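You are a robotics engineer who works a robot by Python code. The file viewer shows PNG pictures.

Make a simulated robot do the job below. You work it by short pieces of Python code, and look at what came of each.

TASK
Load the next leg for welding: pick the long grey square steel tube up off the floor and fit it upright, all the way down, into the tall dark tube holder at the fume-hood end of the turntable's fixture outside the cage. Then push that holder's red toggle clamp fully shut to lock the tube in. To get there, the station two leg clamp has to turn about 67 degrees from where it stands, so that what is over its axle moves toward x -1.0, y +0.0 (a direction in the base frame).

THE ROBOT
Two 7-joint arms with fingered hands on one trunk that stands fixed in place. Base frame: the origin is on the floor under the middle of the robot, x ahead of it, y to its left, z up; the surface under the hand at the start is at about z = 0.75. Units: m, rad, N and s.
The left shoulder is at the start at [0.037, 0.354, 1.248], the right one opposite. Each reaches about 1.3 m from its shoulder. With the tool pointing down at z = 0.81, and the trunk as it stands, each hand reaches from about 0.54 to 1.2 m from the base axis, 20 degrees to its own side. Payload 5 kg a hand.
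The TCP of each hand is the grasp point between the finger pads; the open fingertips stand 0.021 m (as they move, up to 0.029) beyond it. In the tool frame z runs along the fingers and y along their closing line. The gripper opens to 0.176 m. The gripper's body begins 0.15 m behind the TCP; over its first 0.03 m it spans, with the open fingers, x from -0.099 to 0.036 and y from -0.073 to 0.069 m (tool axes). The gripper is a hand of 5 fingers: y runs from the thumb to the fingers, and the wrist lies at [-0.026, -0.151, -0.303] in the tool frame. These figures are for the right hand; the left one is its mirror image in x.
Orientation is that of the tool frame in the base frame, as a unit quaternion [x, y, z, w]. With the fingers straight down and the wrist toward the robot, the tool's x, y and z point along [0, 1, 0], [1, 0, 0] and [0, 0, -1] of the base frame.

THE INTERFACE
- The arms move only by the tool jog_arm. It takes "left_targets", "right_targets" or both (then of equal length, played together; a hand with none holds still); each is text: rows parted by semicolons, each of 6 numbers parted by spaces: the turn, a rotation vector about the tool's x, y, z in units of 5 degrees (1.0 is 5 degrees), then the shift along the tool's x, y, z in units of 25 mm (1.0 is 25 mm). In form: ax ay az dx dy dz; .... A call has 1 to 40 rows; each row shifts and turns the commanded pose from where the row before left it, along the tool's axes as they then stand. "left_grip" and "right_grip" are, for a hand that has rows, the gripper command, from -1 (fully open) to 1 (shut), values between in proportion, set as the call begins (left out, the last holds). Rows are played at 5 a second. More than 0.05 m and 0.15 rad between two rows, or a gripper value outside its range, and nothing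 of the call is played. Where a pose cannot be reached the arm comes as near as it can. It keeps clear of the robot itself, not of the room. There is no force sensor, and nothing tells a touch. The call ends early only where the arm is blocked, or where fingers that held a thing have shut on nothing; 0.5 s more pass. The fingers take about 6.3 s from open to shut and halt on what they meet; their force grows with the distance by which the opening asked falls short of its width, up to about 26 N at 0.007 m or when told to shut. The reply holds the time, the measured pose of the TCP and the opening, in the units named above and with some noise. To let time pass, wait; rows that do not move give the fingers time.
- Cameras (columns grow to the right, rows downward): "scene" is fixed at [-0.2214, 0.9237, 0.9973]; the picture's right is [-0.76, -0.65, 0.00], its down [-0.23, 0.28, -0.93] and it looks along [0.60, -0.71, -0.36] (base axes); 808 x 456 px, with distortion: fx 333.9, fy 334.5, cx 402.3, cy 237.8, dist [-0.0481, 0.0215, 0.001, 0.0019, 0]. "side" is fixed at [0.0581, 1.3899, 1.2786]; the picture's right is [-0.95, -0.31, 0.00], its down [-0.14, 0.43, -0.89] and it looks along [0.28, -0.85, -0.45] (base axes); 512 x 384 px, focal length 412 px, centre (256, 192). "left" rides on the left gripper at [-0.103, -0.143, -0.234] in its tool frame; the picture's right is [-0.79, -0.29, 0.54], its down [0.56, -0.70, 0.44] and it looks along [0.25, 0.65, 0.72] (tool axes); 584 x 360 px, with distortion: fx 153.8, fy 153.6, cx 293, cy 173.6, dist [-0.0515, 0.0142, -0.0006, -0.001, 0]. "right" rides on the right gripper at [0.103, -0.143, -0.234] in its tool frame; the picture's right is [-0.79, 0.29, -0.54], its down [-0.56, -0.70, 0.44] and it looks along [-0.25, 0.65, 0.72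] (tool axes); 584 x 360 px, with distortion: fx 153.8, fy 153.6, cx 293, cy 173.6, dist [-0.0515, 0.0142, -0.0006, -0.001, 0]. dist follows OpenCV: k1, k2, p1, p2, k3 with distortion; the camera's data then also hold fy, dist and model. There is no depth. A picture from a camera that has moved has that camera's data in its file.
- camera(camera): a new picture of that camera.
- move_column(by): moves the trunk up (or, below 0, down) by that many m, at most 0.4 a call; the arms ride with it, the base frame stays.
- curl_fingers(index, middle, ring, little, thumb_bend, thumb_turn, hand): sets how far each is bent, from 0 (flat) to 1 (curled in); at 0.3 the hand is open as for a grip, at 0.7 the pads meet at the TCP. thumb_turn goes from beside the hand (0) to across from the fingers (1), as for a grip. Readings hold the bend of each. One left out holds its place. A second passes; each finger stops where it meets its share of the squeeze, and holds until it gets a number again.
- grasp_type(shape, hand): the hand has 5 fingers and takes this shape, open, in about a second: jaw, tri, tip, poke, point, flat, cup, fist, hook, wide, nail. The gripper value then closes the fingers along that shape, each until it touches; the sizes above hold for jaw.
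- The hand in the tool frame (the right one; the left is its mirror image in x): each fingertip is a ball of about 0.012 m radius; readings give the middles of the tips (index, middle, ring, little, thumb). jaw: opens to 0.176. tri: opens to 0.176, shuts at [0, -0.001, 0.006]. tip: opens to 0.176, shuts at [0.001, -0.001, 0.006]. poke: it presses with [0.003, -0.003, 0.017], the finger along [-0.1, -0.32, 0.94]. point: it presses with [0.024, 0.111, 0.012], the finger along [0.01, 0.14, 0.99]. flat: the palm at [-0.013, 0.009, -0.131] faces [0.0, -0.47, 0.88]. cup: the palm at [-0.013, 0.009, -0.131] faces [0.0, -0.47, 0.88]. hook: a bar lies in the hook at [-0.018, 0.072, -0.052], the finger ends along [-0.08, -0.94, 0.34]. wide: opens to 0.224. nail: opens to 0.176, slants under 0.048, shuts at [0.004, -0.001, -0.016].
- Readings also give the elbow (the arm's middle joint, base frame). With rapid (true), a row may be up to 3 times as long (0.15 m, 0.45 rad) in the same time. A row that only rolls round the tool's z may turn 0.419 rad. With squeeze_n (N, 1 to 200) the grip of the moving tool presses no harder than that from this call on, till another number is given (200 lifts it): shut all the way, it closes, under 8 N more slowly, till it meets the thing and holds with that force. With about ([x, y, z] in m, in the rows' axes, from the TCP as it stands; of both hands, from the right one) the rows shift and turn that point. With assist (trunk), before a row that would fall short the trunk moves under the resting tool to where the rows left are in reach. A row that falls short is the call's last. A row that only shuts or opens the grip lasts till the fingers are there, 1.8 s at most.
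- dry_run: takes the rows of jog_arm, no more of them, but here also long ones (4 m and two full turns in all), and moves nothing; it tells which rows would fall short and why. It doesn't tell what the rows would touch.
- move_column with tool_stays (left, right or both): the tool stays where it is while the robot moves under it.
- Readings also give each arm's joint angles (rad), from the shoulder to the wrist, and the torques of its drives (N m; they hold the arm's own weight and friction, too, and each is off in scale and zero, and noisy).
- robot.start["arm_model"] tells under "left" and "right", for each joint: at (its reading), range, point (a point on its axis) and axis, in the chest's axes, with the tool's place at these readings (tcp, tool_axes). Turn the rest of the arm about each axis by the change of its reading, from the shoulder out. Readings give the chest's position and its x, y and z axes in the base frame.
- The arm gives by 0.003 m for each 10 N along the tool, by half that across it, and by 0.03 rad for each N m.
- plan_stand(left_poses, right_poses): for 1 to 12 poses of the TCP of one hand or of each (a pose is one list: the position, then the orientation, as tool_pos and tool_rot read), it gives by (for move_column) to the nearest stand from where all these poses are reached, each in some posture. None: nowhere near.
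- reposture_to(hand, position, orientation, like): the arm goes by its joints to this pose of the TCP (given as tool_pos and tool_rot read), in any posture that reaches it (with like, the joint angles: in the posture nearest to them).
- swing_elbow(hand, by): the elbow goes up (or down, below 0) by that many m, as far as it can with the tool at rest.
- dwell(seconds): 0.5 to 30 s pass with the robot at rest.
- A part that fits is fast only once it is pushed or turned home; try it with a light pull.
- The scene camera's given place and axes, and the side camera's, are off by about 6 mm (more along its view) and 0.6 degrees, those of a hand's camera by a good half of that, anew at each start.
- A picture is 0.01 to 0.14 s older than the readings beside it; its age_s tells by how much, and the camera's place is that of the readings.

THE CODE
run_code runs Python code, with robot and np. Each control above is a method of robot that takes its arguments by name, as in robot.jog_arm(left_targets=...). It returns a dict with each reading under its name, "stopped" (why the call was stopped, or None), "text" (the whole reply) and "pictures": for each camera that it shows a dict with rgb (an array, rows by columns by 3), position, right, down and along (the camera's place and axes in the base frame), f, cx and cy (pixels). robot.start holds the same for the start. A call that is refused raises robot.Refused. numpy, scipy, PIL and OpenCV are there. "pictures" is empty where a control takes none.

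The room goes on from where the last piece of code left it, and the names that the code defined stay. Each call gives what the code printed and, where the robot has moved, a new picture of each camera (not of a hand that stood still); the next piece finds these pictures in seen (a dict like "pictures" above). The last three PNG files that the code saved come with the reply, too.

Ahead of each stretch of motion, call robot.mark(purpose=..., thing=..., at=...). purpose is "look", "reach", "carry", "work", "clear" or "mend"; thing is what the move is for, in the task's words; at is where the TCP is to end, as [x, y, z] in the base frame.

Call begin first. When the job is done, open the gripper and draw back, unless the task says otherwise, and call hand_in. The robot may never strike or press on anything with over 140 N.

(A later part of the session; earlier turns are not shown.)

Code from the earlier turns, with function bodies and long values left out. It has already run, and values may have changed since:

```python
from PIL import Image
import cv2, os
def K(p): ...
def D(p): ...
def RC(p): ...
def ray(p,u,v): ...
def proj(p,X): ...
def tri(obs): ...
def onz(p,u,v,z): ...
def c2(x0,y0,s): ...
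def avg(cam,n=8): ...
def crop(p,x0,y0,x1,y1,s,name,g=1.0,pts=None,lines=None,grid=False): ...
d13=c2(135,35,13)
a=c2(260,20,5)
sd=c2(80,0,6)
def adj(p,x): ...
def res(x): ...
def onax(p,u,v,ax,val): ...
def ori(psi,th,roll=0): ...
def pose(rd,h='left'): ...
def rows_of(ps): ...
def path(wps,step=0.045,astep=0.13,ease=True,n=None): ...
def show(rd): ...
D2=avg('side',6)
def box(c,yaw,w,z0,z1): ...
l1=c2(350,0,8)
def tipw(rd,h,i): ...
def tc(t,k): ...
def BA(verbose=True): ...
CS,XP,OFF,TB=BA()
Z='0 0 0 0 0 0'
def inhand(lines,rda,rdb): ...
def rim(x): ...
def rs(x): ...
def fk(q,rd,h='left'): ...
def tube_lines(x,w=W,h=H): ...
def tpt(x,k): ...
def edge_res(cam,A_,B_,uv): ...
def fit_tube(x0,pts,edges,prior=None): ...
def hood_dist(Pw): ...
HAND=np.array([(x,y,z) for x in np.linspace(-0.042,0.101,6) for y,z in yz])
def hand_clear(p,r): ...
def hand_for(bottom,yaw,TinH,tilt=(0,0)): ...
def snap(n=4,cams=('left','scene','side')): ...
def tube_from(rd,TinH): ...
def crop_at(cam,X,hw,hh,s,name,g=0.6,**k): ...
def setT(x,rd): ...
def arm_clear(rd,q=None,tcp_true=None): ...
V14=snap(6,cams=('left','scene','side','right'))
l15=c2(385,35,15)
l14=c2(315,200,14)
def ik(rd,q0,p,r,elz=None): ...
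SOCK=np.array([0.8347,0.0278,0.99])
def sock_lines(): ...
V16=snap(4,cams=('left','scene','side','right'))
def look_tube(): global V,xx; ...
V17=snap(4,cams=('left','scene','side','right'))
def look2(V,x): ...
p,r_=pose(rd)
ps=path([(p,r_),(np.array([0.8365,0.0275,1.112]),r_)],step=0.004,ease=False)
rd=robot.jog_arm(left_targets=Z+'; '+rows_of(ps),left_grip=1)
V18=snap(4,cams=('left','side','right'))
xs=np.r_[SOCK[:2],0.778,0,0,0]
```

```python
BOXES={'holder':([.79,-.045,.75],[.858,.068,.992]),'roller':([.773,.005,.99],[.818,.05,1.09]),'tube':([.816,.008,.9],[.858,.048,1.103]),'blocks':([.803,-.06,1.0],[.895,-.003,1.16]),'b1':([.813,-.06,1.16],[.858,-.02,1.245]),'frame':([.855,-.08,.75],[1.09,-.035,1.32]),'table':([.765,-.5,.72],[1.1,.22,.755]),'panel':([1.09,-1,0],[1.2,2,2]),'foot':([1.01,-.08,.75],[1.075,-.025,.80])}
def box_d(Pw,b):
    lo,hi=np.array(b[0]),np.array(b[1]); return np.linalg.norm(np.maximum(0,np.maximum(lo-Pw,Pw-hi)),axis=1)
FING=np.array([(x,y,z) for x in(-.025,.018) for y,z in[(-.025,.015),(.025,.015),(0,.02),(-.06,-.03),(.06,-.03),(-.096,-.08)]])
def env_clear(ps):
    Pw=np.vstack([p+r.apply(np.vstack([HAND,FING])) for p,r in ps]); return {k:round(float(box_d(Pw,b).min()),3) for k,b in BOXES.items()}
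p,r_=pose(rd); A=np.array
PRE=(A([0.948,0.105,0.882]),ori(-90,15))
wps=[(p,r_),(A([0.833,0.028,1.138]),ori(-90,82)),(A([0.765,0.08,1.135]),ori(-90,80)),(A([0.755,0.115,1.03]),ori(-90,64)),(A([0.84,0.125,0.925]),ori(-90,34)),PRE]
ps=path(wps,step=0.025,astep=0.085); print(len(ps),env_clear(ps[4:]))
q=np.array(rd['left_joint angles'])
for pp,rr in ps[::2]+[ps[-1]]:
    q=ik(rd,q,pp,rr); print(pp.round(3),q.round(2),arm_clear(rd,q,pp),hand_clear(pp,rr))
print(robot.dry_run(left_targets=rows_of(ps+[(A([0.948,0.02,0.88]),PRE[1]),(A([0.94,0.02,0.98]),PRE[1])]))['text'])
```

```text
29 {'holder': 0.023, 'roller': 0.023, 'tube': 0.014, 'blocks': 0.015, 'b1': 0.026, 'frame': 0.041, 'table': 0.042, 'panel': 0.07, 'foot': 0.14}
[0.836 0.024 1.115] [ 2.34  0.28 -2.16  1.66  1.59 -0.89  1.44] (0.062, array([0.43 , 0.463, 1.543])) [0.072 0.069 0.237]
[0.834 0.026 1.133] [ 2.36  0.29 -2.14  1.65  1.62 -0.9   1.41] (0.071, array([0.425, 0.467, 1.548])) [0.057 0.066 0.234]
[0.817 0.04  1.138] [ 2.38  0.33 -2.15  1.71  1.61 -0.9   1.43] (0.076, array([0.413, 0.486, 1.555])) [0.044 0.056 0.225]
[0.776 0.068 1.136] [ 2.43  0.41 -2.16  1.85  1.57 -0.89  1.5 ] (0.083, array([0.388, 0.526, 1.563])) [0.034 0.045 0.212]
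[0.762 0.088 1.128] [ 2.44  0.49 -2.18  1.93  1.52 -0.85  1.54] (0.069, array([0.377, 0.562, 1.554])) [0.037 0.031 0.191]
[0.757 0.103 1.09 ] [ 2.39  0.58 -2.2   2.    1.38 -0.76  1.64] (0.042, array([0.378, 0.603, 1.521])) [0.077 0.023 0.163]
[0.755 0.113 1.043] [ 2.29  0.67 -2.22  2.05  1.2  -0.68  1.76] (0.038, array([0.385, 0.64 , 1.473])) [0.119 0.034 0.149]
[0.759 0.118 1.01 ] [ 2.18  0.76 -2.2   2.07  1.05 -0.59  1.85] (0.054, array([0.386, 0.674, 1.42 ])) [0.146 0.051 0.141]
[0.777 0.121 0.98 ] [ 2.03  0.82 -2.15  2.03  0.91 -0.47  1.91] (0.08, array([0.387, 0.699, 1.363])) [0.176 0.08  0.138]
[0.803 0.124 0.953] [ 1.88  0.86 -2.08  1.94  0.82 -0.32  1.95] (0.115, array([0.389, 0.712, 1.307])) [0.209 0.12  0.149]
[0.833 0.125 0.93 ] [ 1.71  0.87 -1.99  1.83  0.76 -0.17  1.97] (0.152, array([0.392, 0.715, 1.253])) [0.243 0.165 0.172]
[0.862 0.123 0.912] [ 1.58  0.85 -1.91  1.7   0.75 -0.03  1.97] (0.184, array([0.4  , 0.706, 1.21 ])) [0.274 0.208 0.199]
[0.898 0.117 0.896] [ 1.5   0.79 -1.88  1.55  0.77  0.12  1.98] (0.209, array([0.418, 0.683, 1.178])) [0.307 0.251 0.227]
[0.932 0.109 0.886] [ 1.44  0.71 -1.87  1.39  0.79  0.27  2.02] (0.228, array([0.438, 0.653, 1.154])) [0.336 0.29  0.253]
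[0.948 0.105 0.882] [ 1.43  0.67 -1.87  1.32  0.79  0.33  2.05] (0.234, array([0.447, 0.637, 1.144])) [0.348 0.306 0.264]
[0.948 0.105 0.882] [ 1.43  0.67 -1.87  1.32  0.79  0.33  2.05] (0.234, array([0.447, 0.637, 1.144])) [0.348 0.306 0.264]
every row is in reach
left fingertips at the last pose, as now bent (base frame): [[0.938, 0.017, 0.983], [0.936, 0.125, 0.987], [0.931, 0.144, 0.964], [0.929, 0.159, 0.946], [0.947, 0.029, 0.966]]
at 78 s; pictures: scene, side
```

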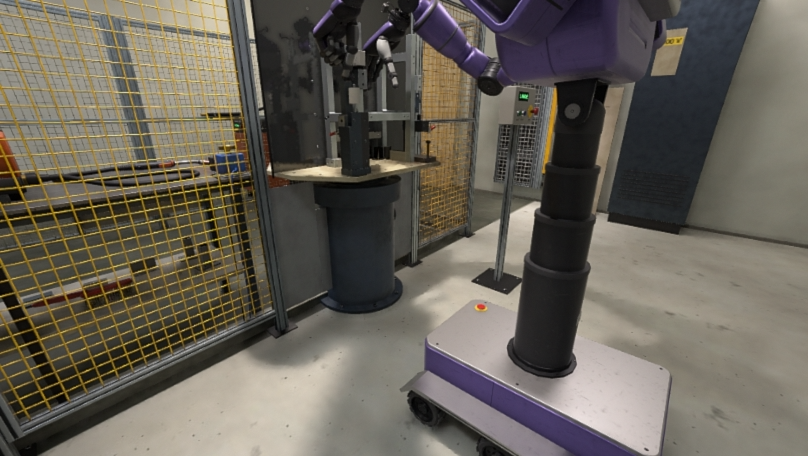

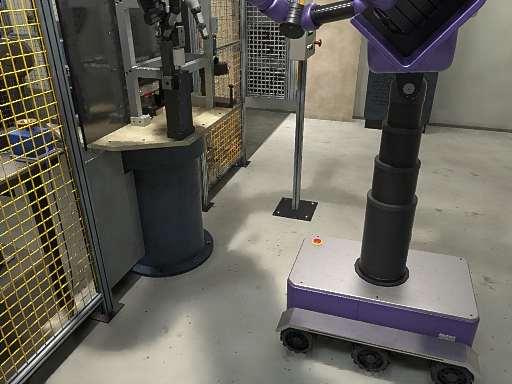

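```python
wps=[(p,r_),(A([0.835,0.027,1.14]),ori(-90,82)),(A([0.735,0.06,1.135]),ori(-90,80)),(A([0.715,0.105,1.03]),ori(-90,64)),(A([0.82,0.135,0.925]),ori(-90,34)),PRE]
ps=path(wps,step=0.028,astep=0.09); print(len(ps),env_clear(ps[4:]))
q=np.array(rd['left_joint angles']); mn=[]
for pp,rr in ps:
    q=ik(rd,q,pp,rr); mn.append(np.r_[arm_clear(rd,q,pp)[0],hand_clear(pp,rr)])
mn=np.min(mn,0); print(mn)
t=robot.dry_run(left_targets=rows_of(ps))['text']; print(t[:30])
if t.startswith('every') and mn.min()>0.04:
    robot.mark(purpose='reach',thing='red toggle clamp',at=[0.948,0.02,0.882])
    rd=robot.jog_arm(left_targets=rows_of(ps)); show(rd)
    if rd['stopped'] is None: rd=robot.grasp_type(shape='poke',hand='left'); show(rd)
    V19=snap(6,cams=('left','scene','side','right')); rd19=rd
    fl=crop_at(V19['left'],[0.91,0.026,0.93],60,60,8,'a.png',0.6)
    fs=crop_at(V19['scene'],[0.91,0.026,0.95],45,50,9,'b.png',0.6)
    crop(V19['right'],80,110,190,220,8,'c.png',0.6,lines=tube_lines(xs)[1:2])
```

```text
30 {'holder': 0.032, 'roller': 0.026, 'tube': 0.014, 'blocks': 0.008, 'b1': 0.019, 'frame': 0.034, 'table': 0.042, 'panel': 0.07, 'foot': 0.14}
[0.062 0.045 0.06  0.151]
every row is in reach
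left fin
t 84.0 stopped None pos [0.9475 0.1079 0.8783] psi -90.41 th 15.58 yz 0.00 w 0.0007
   left_fingertips [[-0.003, 0.0101, 0.0077], [0.0151, -0.0069, -0.0831], [0.0442, -0.0125, -0.0973], [0.0639, -0.0136, -0.1074], [0.0006, -0.0177, 0.0041]]
   left_bend [0.68, 0.93, 0.95, 0.96, 0.68, 1.0]
   left_joint angles [1.412, 0.672, -1.845, 1.3, 0.695, 0.328, 2.122]
   left_joint torques [48.07, 2.71, 24.57, 2.52, 1.18, 8.13, -0.79]
   left_elbow [0.4359, 0.6353, 1.1458]
   right_tool_pos [0.8952, -0.194, 1.0967]
   chest position [0.0345, 0.001, 1.2487]
t 85.6 stopped None pos [0.9478 0.1088 0.8801] psi -90.11 th 15.76 yz -0.02 w 0.0003
   left_fingertips [[-0.0031, 0.0051, 0.0069], [0.0156, -0.0067, -0.0812], [0.044, -0.0128, -0.0924], [0.0656, -0.0162, -0.1004], [-0.0201, -0.0035, -0.0638]]
   left_bend [0.7, 0.92, 0.93, 0.93, 1.0, 0.92]
   left_joint angles [1.415, 0.672, -1.847, 1.306, 0.696, 0.319, 2.122]
   left_joint torques [47.42, 0.47, 24.44, 2.92, 0.98, 7.91, -0.64]
   left_elbow [0.4361, 0.6375, 1.1463]
   right_tool_pos [0.895, -0.1949, 1.0984]
   chest position [0.0352, 0.0002, 1.2486]
a.png (291, 154, 8)
b.png (291, 72, 9)
at 86 s; pictures: scene, left, side, a.png, b.png, c.png
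```

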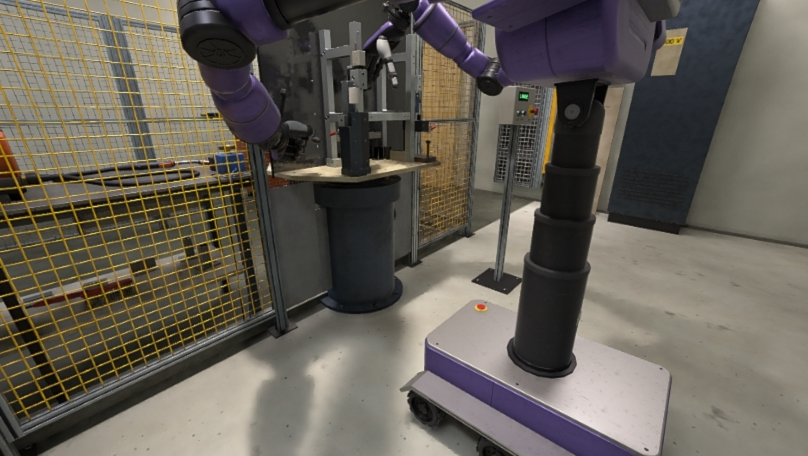

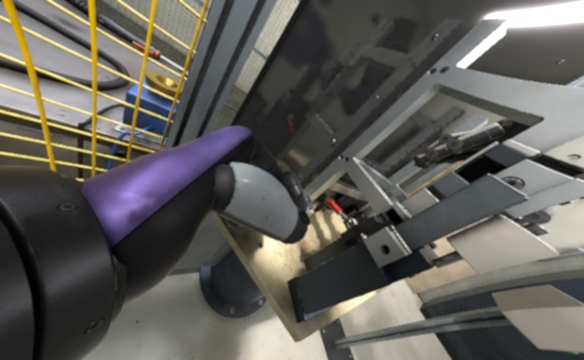

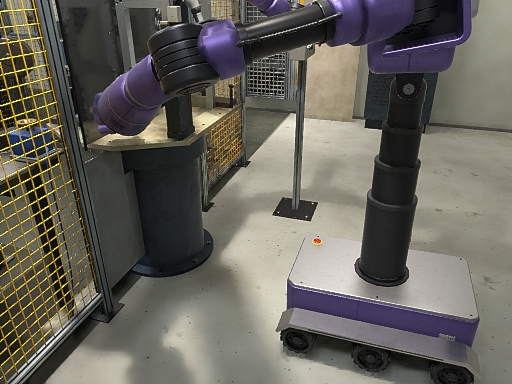

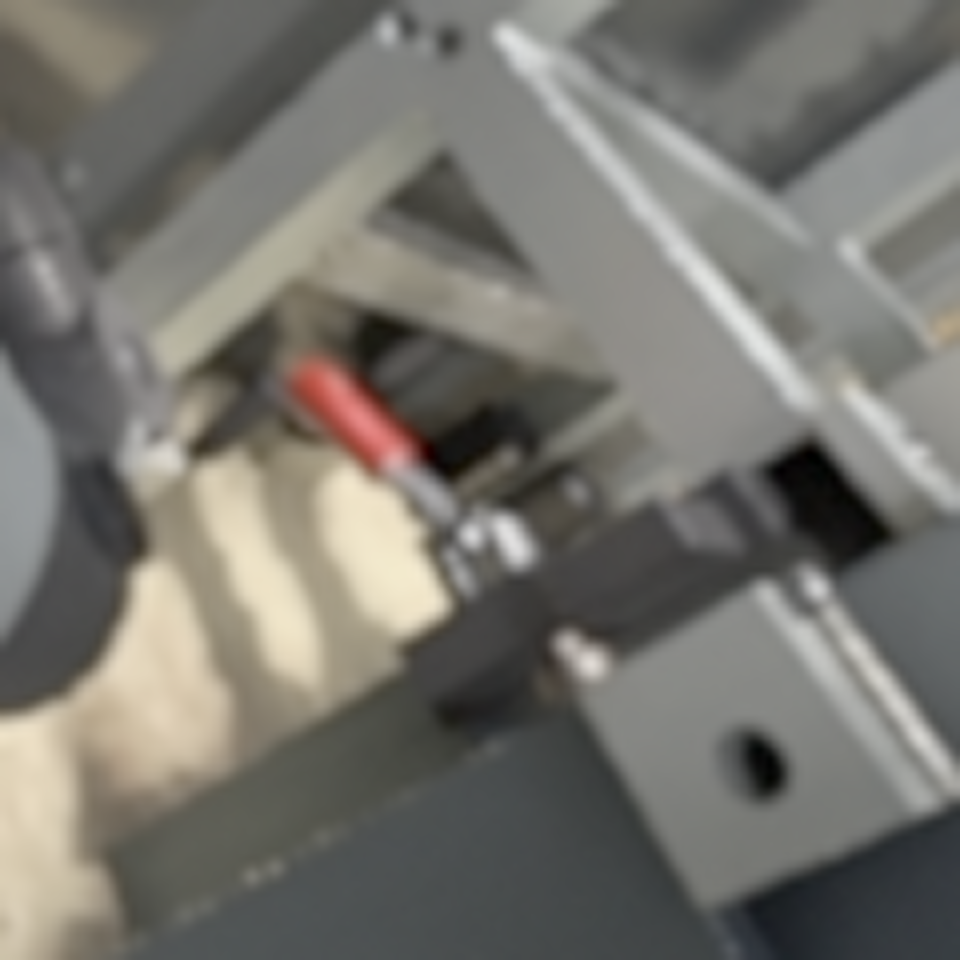

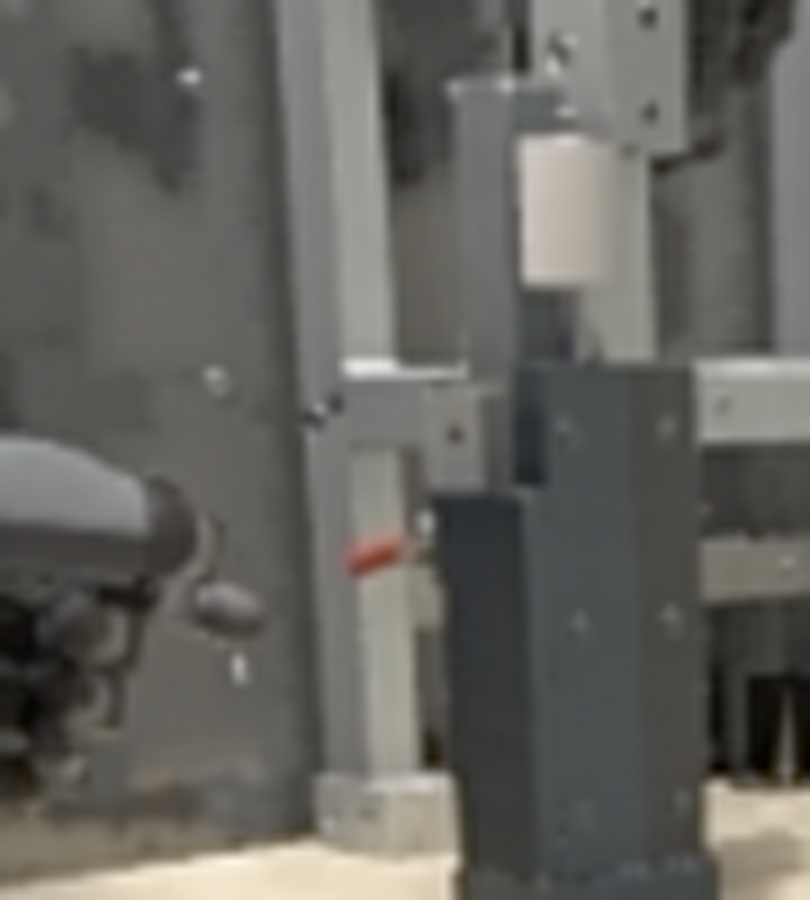

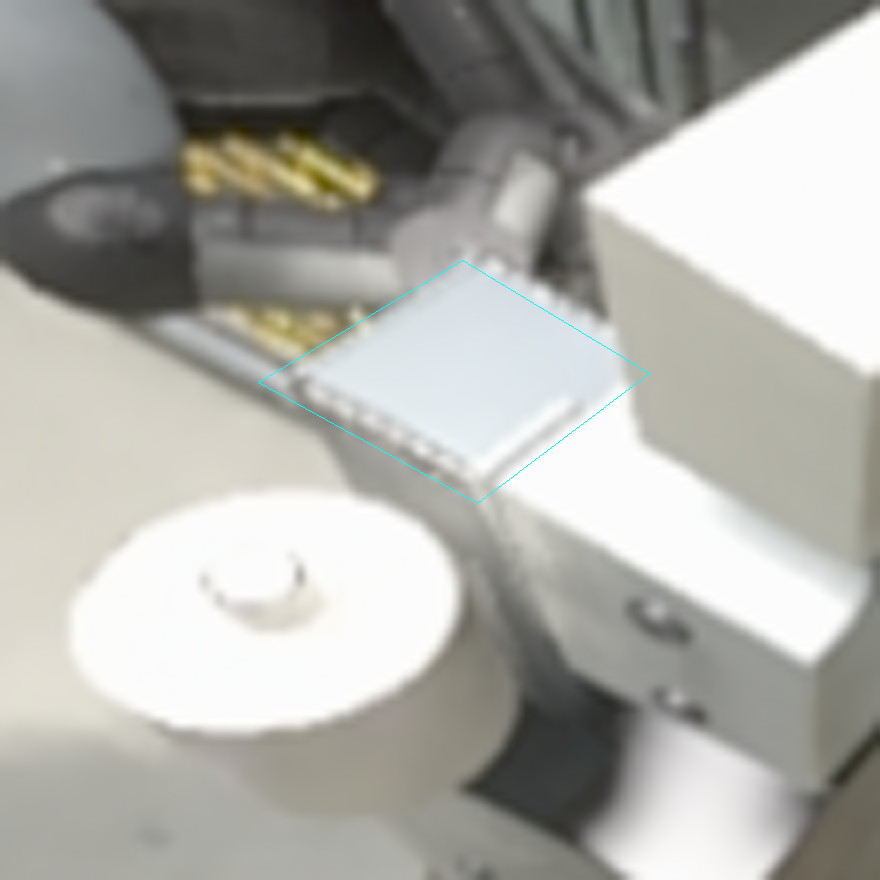

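```python
cl=V19['left']; cs_=V19['scene']
l16=c2(265,170,9); l13=c2(253,149,7)
print('tip',tri([(cl,*fl(305,368)),(cs_,*fs(348,564)),(CS['D'],*d13(112,782)),(V16['left'],*l16(540,372)),(V14['left'],*l14(258,290))]))
print('root',tri([(cl,*fl(402,460)),(cs_,*fs(402,547)),(CS['D'],*d13(224,752)),(V16['left'],*l16(565,440)),(V14['left'],*l14(297,395))]))
for q in [(305,368),(402,460),(450,515),(470,540),(500,520),(525,560),(450,550),(467,590),(565,645),(592,665),(660,505),(700,545),(740,540),(405,660),(530,575),(330,430),(370,390)]: print(q,onax(cl,*fl(*q),1,0.027))
print('finger',tipw(rd,'left',0),proj(cs_,tipw(rd,'left',0)),fs(240,615))
# rectified view of the clamp's plane
def rect(cam,y,x0=0.83,x1=1.0,z0=0.85,z1=1.02,s=5000,name='a.png',g=0.55,marks=()):
    xs_=np.arange(x1,x0,-1/s); zs=np.arange(z1,z0,-1/s); X,Zz=np.meshgrid(xs_,zs)
    uv=proj(cam,np.c_[X.ravel(),np.full(X.size,y),Zz.ravel()]).astype(np.float32)
    im=cv2.remap(((np.clip(cam['rgb']/255,0,1)**g)*255).astype(np.float32),uv[:,0].reshape(X.shape),uv[:,1].reshape(X.shape),cv2.INTER_CUBIC)
    im=np.clip(im,0,255).astype(np.uint8).copy()
    for x in np.arange(np.ceil(x0*50)/50,x1,0.02):
        cv2.putText(im,'%.2f'%x,(int((x1-x)*s)-18,14),0,0.45,(255,255,0))
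        for z in np.arange(np.ceil(z0*50)/50,z1,0.02): cv2.circle(im,(int((x1-x)*s),int((z1-z)*s)),2,(0,255,255),-1)
    for z in np.arange(np.ceil(z0*50)/50,z1,0.02): cv2.putText(im,'%.2f'%z,(2,int((z1-z)*s)+4),0,0.45,(255,255,0))
    for x,z in marks: cv2.circle(im,(int((x1-x)*s),int((z1-z)*s)),5,(0,255,0),1)
    Image.fromarray(im).save(name); return im
_=rect(cl,0.027); _=rect(adj(D2,OFF['D']),0.027,name='b.png')
```

```text
tip (array([0.9623, 0.0257, 0.9006]), [[-0.2, 0.9], [0.6, 0.2], [0.2, -0.2], [-0.8, -0.8], [-0.2, 0.2]])
root (array([0.9231, 0.0272, 0.9119]), [[-0.1, 2.2], [0.0, -0.3], [0.1, -0.0], [-0.6, -0.6], [-0.0, -0.2]])
(305, 368) [0.9631 0.027  0.9027]
(402, 460) [0.9267 0.027  0.9143]
(450, 515) [0.909  0.027  0.9182]
(470, 540) [0.9016 0.027  0.9194]
(500, 520) [0.9016 0.027  0.9284]
(525, 560) [0.8912 0.027  0.9286]
(450, 550) [0.9023 0.027  0.9138]
(467, 590) [0.8926 0.027  0.9126]
(565, 645) [0.872  0.027  0.9265]
(592, 665) [0.866  0.027  0.9295]
(660, 505) [0.8856 0.027  0.9609]
(700, 545) [0.875 0.027 0.963]
(740, 540) [0.8719 0.027  0.9703]
(405, 660) [0.8869 0.027  0.8899]
(530, 575) [0.888  0.027  0.9278]
(330, 430) [0.9446 0.027  0.9007]
(370, 390) [0.9466 0.027  0.9161]
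finger [0.95288546 0.10130735 0.88120829] [[316.46093811 140.52622403]] (317.1666666666667, 139.83333333333331)
at 86 s; pictures: a.png, b.png
```

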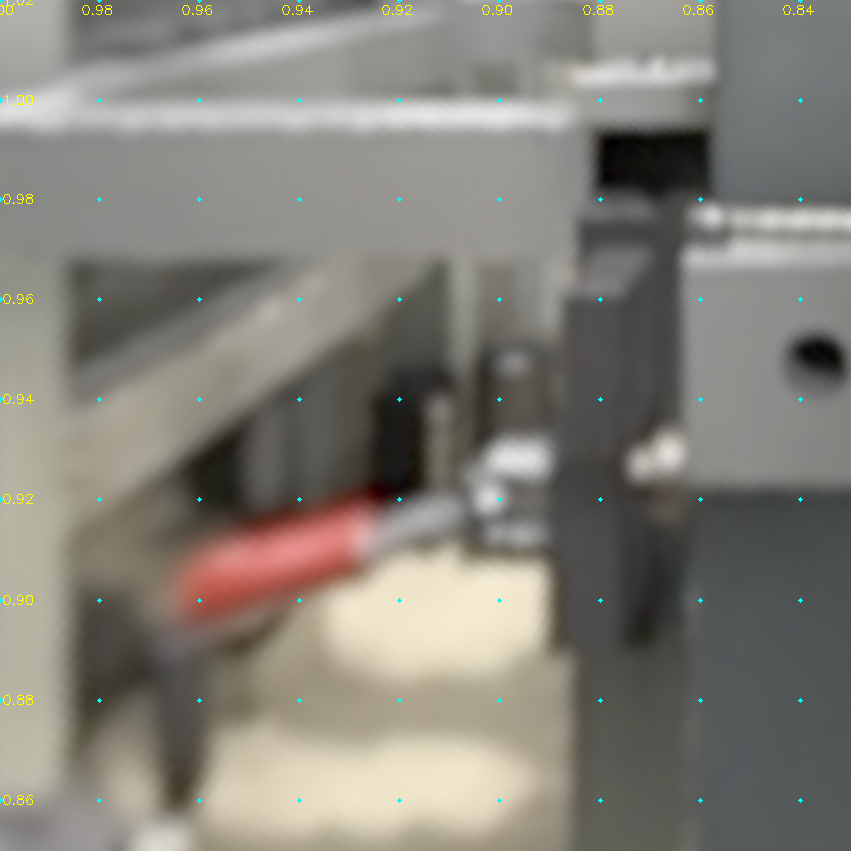

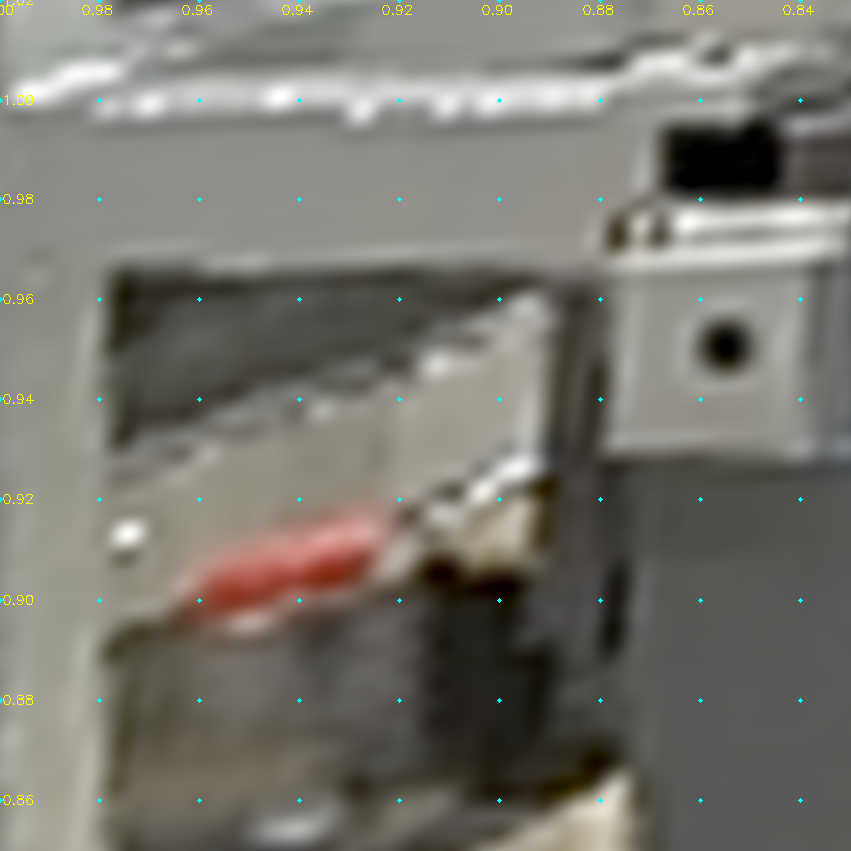

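```python
cr=V19['right']; r8=c2(80,110,8); p,r_=pose(rd)
J=tri([(cl,294,228),(cs_,*fs(165,525)),(cr,*r8(110,240))]); print('thumb MCP',J,r_.inv().apply(J[0]-p))
J2=tri([(cs_,*fs(205,545)),(cr,*r8(455,255))]); print('thumb IP',J2,r_.inv().apply(J2[0]-p))
print('bracket corner',tri([(cl,*fl(660,505)),(CS['L'],*l15(165,530))]), tri([(cl,*fl(405,660)),(CS['D'],*d13(328,850))]))
print([onax(cl,*fl(405,660),1,y).tolist() for y in (0.035,0.045,0.055,0.062)],[onax(CS['D'],*d13(322,780),1,y).tolist() for y in (0.035,0.045,0.055,0.062)])
```

```text
thumb MCP (array([0.8763, 0.1866, 0.9297]), [[-0.0, -0.9], [-0.4, -0.3], [0.0, 1.2]]) [-0.02662772 -0.07166768 -0.08820407]
thumb IP (array([0.9197, 0.1426, 0.9209]), [[-1.5, -1.0], [0.9, 2.8]]) [-0.03009546 -0.02817814 -0.04355394]
bracket corner (array([0.8827, 0.0398, 0.9652]), [[0.1, -0.5], [0.1, 0.3]]) (array([0.8879, 0.0305, 0.8889]), [[-1.7, -0.2], [0.5, -0.6]])
[[0.8848, 0.035, 0.8942], [0.8821, 0.045, 0.8996], [0.8794, 0.055, 0.9049], [0.8775, 0.062, 0.9087]] [[0.8871, 0.035, 0.908], [0.8809, 0.045, 0.9108], [0.8748, 0.055, 0.9135], [0.8705, 0.062, 0.9154]]
at 86 s; pictures: none, as the robot has not moved
```

```python
PV=A([0.898,0.920]); Rc=ori(-92,7); CPT=A([-0.0044,0.0093,-0.0053])
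def fpose(al,rho=0.054,d=0.018):
    al=np.radians(al); c=PV+rho*A([np.cos(al),np.sin(al)])+d*A([np.sin(al),-np.cos(al)])
    return A([c[0],0.0268,c[1]])-Rc.apply(CPT),Rc
e=fpose(-17,d=0.026); print(e[0],env_clear([e]))
robot.mark(purpose='reach',thing='red toggle clamp',at=e[0].tolist())
rd=robot.jog_arm(left_targets=rows_of(path([pose(rd),(e[0]+[0,0.035,0],Rc),e],step=0.016,astep=0.05))); show(rd)
def look3(n=4):
    global V
    V=snap(n,cams=('left','scene')); p,r=pose(rd); c=tipw(rd,'left',0)-0.013*r.apply([0.1,-0.32,0.94]); print('finger',c.round(4))
    i1=rect(V['left'],0.027,x0=0.85,x1=0.99,z0=0.86,z1=1.01,name='a.png',marks=[(c[0],c[2]),PV]); i2=rect(V['scene'],0.027,x0=0.85,x1=0.99,z0=0.86,z1=1.01,name='b.png',marks=[(c[0],c[2]),PV])
    crop(V['left'],250,140,430,300,5,'c.png',0.6)
look3()
```

```text
[0.93257958 0.02240317 0.87433489] {'holder': 0.016, 'roller': 0.099, 'tube': 0.016, 'blocks': 0.104, 'b1': 0.264, 'frame': 0.035, 'table': 0.025, 'panel': 0.082, 'foot': 0.083}
t 87.9 stopped None pos [0.9327 0.0215 0.8725] psi -92.07 th 6.31 yz 0.00 w 0.0003
   left_fingertips [[-0.0042, -0.0009, 0.0054], [0.0142, -0.006, -0.0823], [0.0434, -0.013, -0.0968], [0.0645, -0.0149, -0.1078], [-0.011, -0.0059, -0.0719]]
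   left_bend [0.71, 0.93, 0.95, 0.96, 1.0, 1.0]
   left_joint angles [1.258, 0.562, -1.693, 1.239, 0.759, 0.386, 2.037]
   left_joint torques [47.81, 0.17, 24.65, 8.46, 1.08, 8.96, -0.86]
   left_elbow [0.4457, 0.5882, 1.0807]
   right_tool_pos [0.8945, -0.194, 1.0969]
   chest position [0.0357, -0.0003, 1.2485]
finger [0.9362 0.0276 0.8787]
at 88 s; pictures: scene, left, side, a.png, b.png, c.png
```

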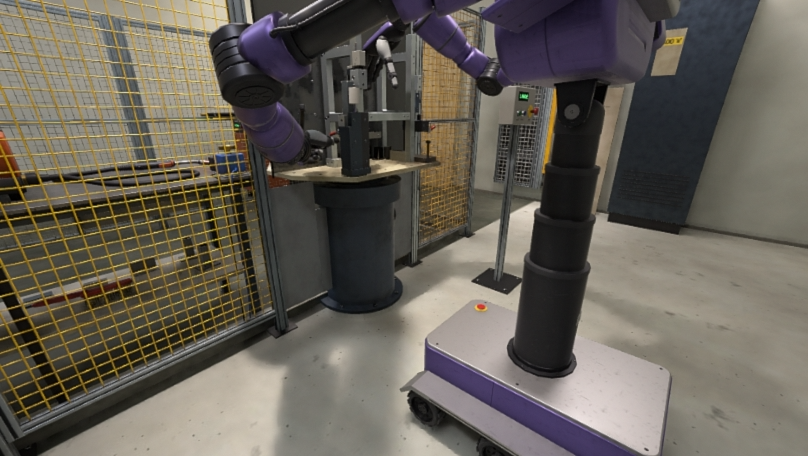

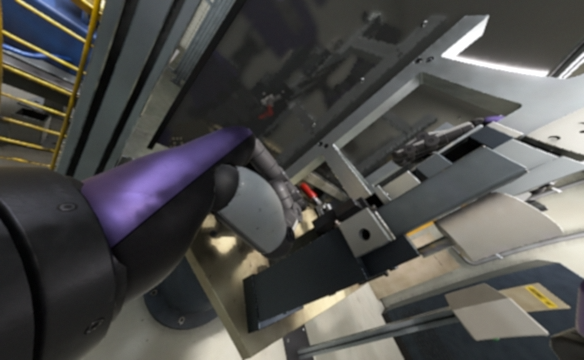

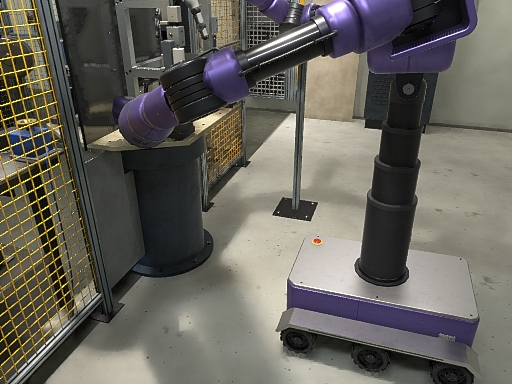

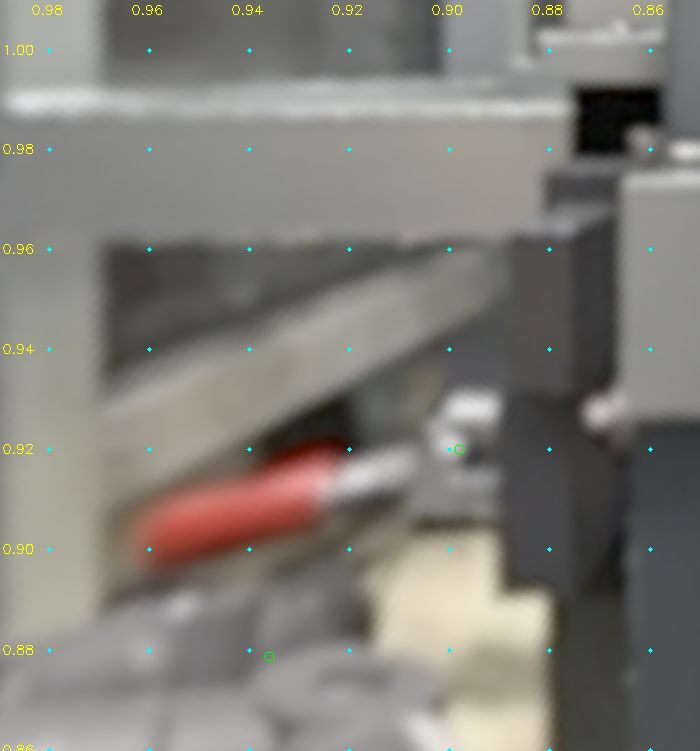

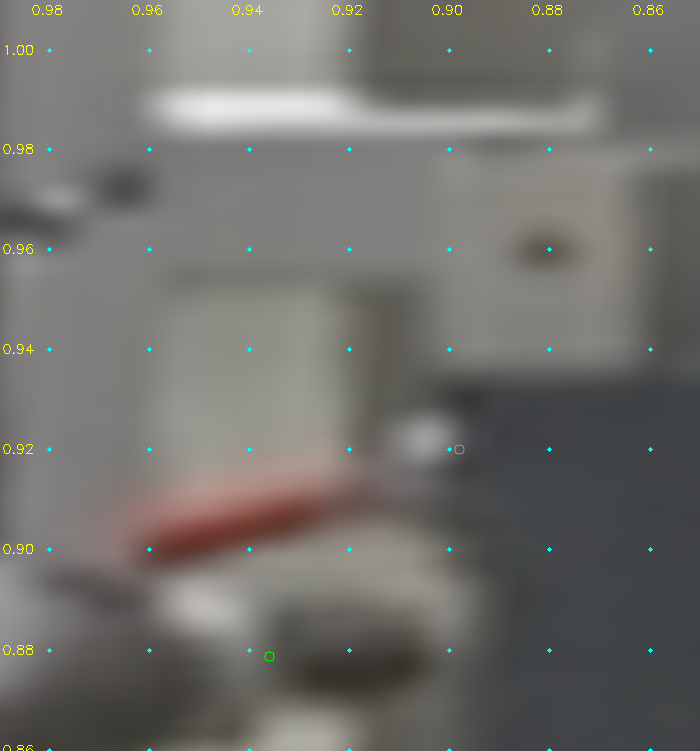

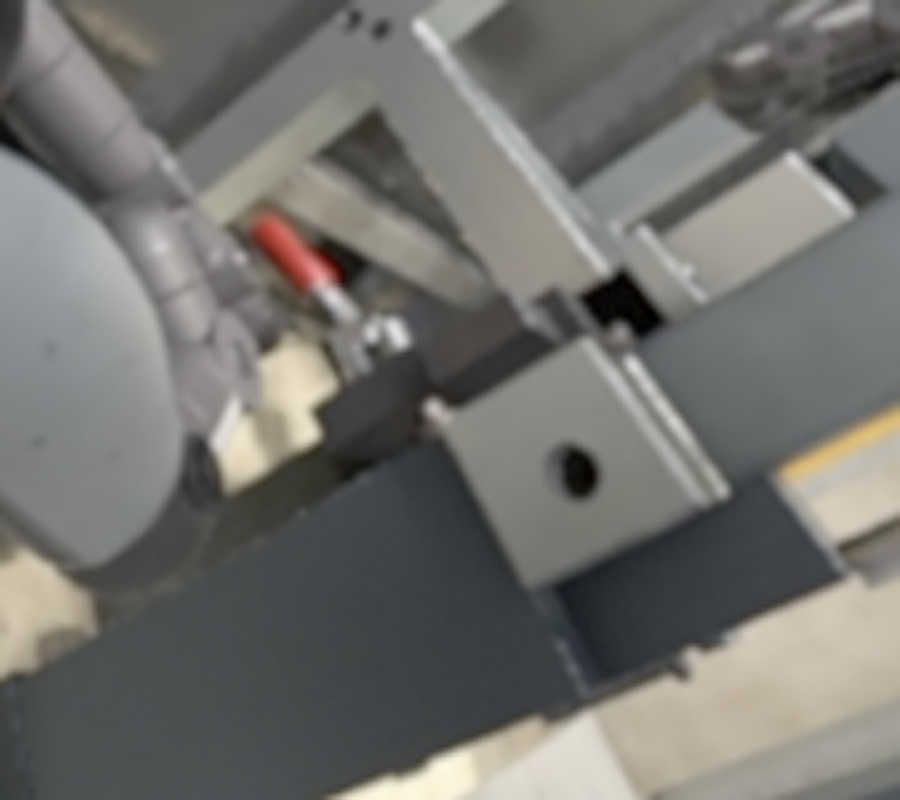

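```python
CPT=A(rd['left_fingertips'][0])-0.013*A([0.1,-0.34,0.93]); PV=A([0.898,0.921])
robot.mark(purpose='work',thing='red toggle clamp',at=fpose(52)[0].tolist())
ps=path([pose(rd),fpose(-17)],step=0.007,ease=False)+[fpose(al) for al in np.arange(-11,25.1,6)]
rd=robot.jog_arm(left_targets=rows_of(ps)); show(rd); print(ps[-1][0]); look3()
```

```text
t 90.2 stopped None pos [0.9501 0.0217 0.9205] psi -91.95 th 7.11 yz -0.01 w 0.0003
   left_fingertips [[-0.0044, 0.0028, 0.0058], [0.0142, -0.006, -0.0823], [0.0434, -0.013, -0.0968], [0.0645, -0.0149, -0.1078], [-0.011, -0.0059, -0.0719]]
   left_bend [0.71, 0.93, 0.95, 0.96, 1.0, 1.0]
   left_joint angles [1.344, 0.571, -1.721, 1.267, 0.749, 0.34, 2.105]
   left_joint torques [50.99, -1.56, 26.01, 6.25, 0.8, 9.18, -0.77]
   left_elbow [0.4582, 0.5934, 1.113]
   right_tool_pos [0.8945, -0.1941, 1.097]
   chest position [0.0363, -0.0006, 1.2482]
[0.95082155 0.02095663 0.92123354]
finger [0.9572 0.0271 0.9269]
at 90 s; pictures: scene, left, side, a.png, b.png, c.png
```

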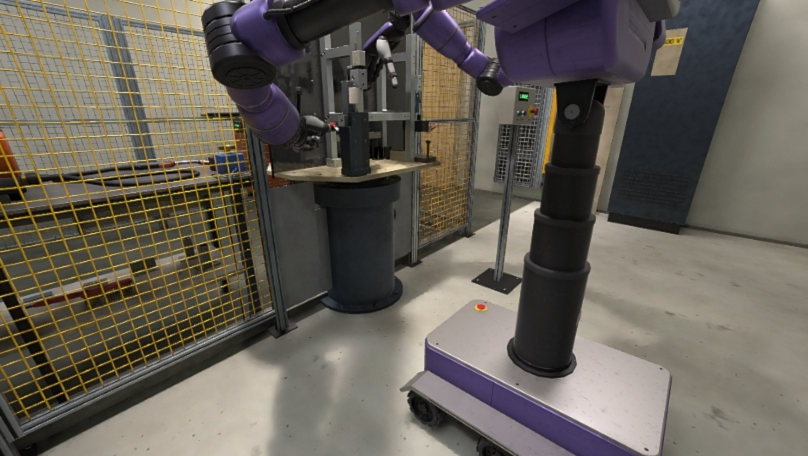

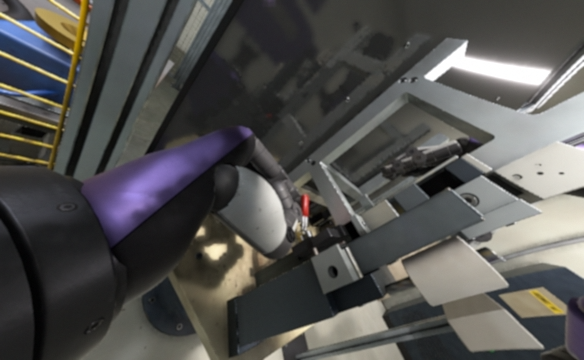

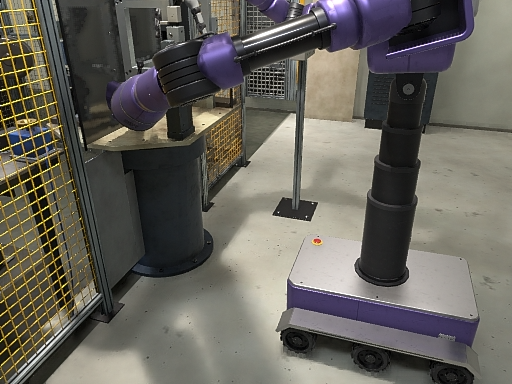

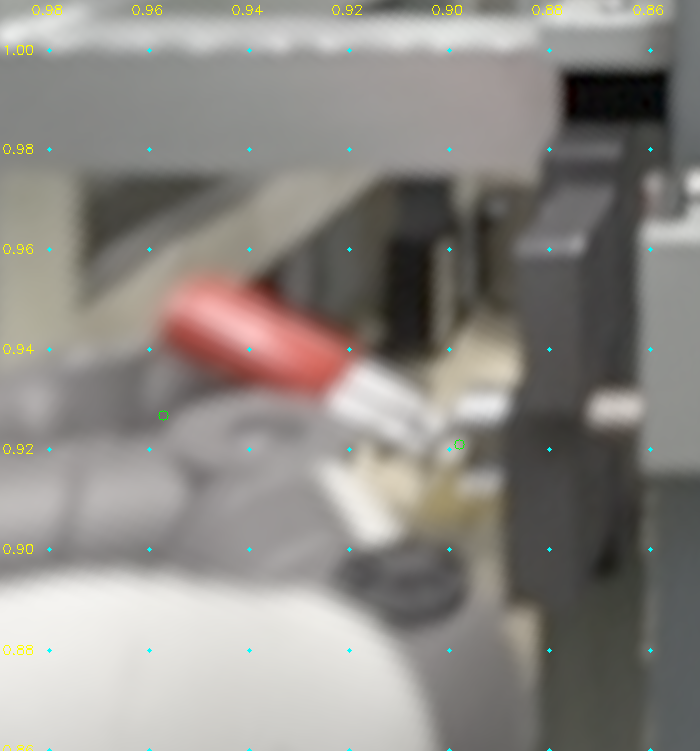

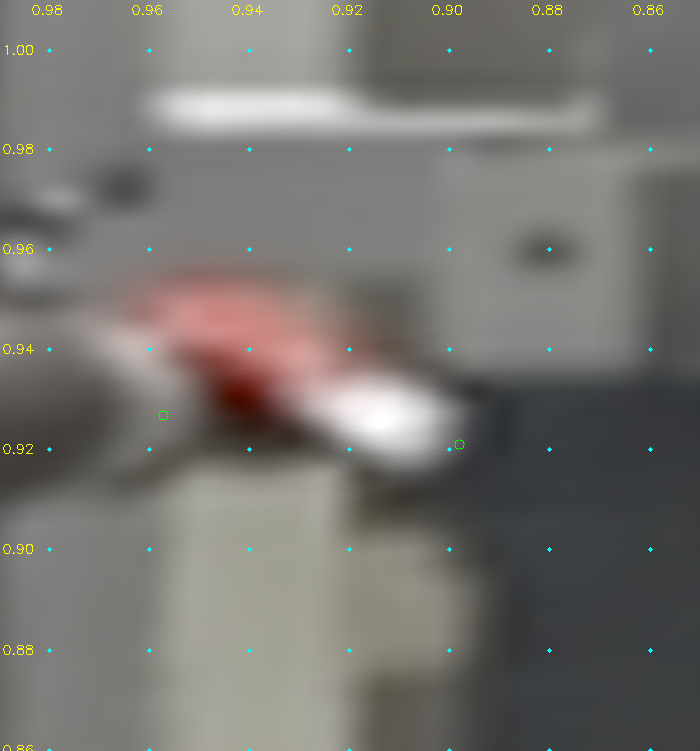

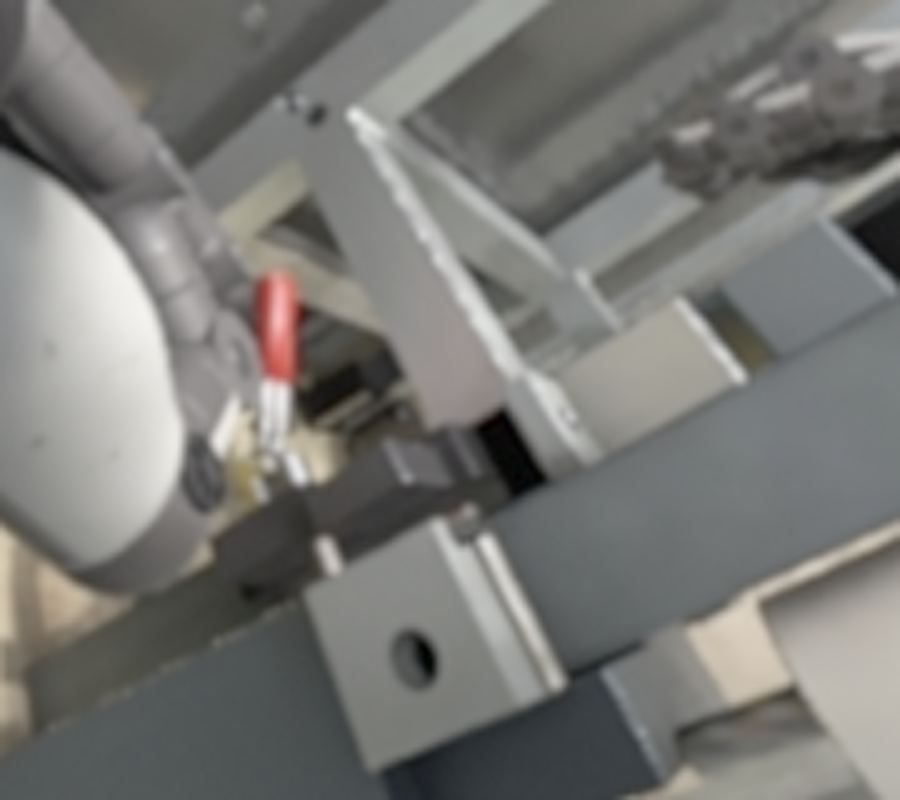

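```python
CPT=A(rd['left_fingertips'][0])-0.013*A([0.1,-0.34,0.93])
ps=[pose(rd)]+[fpose(al,rho=np.interp(al,[25,40],[0.056,0.048])) for al in np.arange(29,53.1,4)]
rd=robot.jog_arm(left_targets=rows_of(ps)); show(rd); print(ps[-1][0]); look3()
def handle(cam):
    s=2000; im=rect(cam,0.027,x0=0.87,x1=0.99,z0=0.88,z1=1.01,s=s,name='/tmp/t.bmp',g=1).astype(float)
    m=(im[...,0]-np.maximum(im[...,1],im[...,2])>35)&(im[...,0]>1.35*im[...,1]); v,u=np.nonzero(m); Q=np.c_[0.99-u/s,1.01-v/s]; c=Q.mean(0); w,e=np.linalg.eigh(np.cov(Q.T)); d=e[:,1]*np.sign(e[:,1]@(c-PV))
    return c.round(4),round(np.degrees(np.arctan2(d[1],d[0])),1),round(np.degrees(np.arctan2(*(c-PV)[::-1])),1),len(Q)
print('start',handle(V19['left']),handle(V19['scene'])); print('now',handle(V['left']),handle(V['scene']))
```

```text
t 92.1 stopped None pos [0.9362 0.0208 0.9416] psi -91.83 th 7.11 yz -0.11 w 0.0003
   left_fingertips [[-0.0044, 0.0028, 0.0058], [0.0142, -0.006, -0.0823], [0.0434, -0.013, -0.0968], [0.0645, -0.0149, -0.1078], [-0.011, -0.0059, -0.0719]]
   left_bend [0.7, 0.93, 0.95, 0.96, 1.0, 1.0]
   left_joint angles [1.347, 0.609, -1.689, 1.349, 0.757, 0.286, 2.084]
   left_joint torques [52.47, -1.96, 28.17, 9.4, 0.87, 11.72, -0.6]
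   left_elbow [0.4464, 0.6111, 1.1206]
   right_tool_pos [0.8948, -0.1941, 1.0971]
   chest position [0.0367, -0.0005, 1.2482]
[0.93385332 0.02150689 0.94207776]
finger [0.9434 0.0262 0.948 ]
start (array([0.945 , 0.9077]), np.float64(-20.0), np.float64(-15.8), 2508) (array([0.9449, 0.9076]), np.float64(-13.5), np.float64(-16.0), 1750)
now (array([0.9286, 0.9614]), np.float64(41.7), np.float64(52.8), 1964) (array([0.9266, 0.9567]), np.float64(39.9), np.float64(51.3), 2317)
at 92 s; pictures: scene, left, side, a.png, b.png, c.png
```

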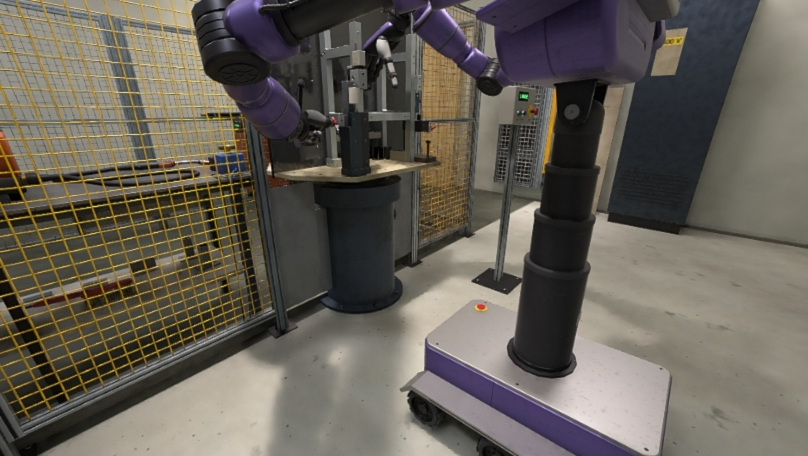

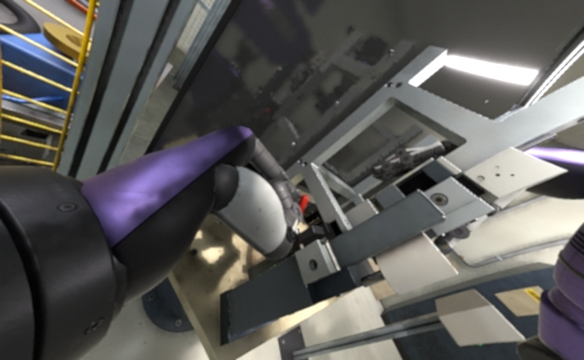

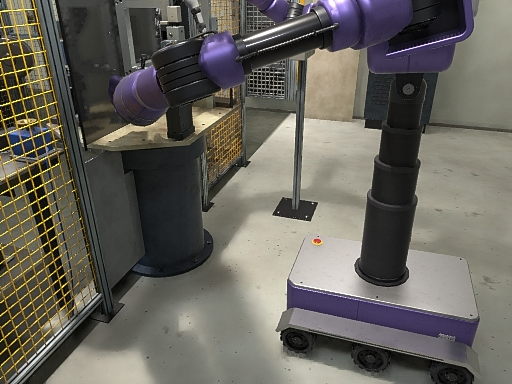

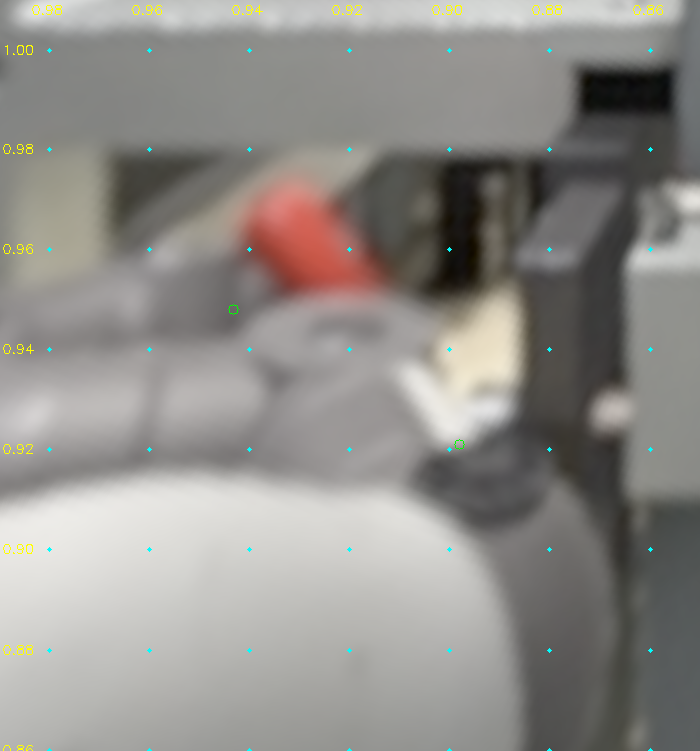

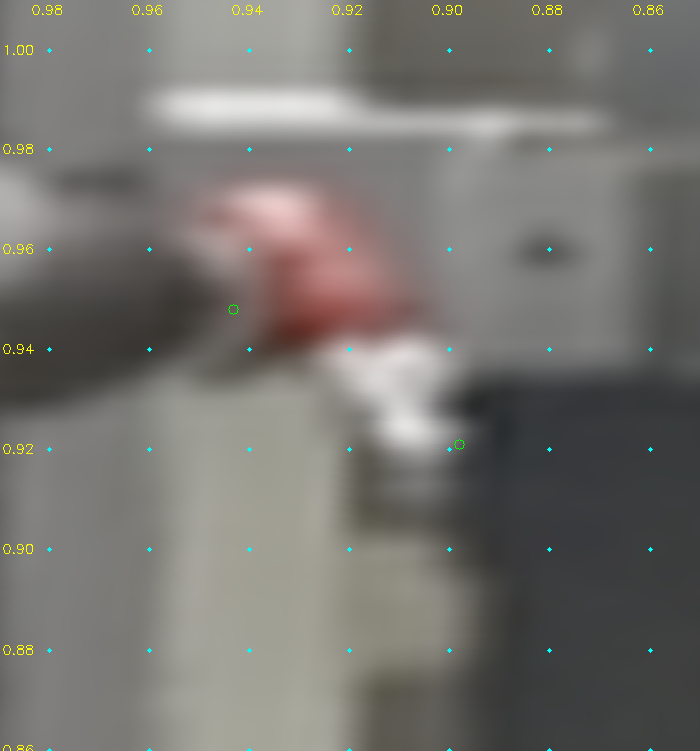

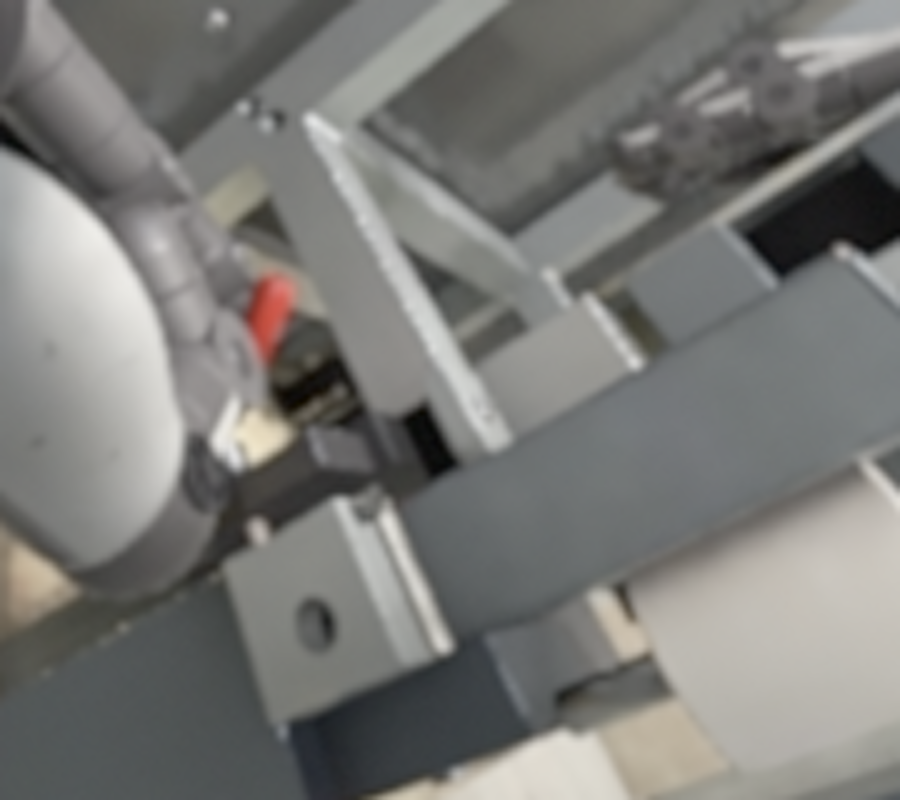

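```python
p,r_=pose(rd); n_=A([-np.sin(np.radians(52)),0,np.cos(np.radians(52))])
rd=robot.jog_arm(left_targets=rows_of([(p,r_),(p+0.002*n_,r_),(p+0.004*n_,r_)])); show(rd); look3()
print('now',handle(V['left']),handle(V['scene']))
```

```text
t 93.0 stopped None pos [0.9345 0.021  0.9433] psi -91.87 th 7.16 yz -0.40 w 0.0003
   left_fingertips [[-0.0025, 0.0046, 0.0064], [0.0142, -0.006, -0.0823], [0.0434, -0.013, -0.0968], [0.0645, -0.0149, -0.1078], [-0.011, -0.0059, -0.0719]]
   left_bend [0.7, 0.93, 0.95, 0.96, 1.0, 1.0]
   left_joint angles [1.349, 0.614, -1.689, 1.358, 0.757, 0.281, 2.087]
   left_joint torques [50.35, -2.75, 28.05, 13.48, 0.27, 13.81, -0.73]
   left_elbow [0.4506, 0.61, 1.1235]
   right_tool_pos [0.8968, -0.1934, 1.0946]
   chest position [0.0367, -0.0, 1.2483]
finger [0.9435 0.026  0.9477]
now (array([0.9298, 0.9621]), np.float64(38.2), np.float64(52.3), 1937) (array([0.9255, 0.9564]), np.float64(47.6), np.float64(52.2), 2144)
at 93 s; pictures: scene, side, a.png, b.png, c.png
```

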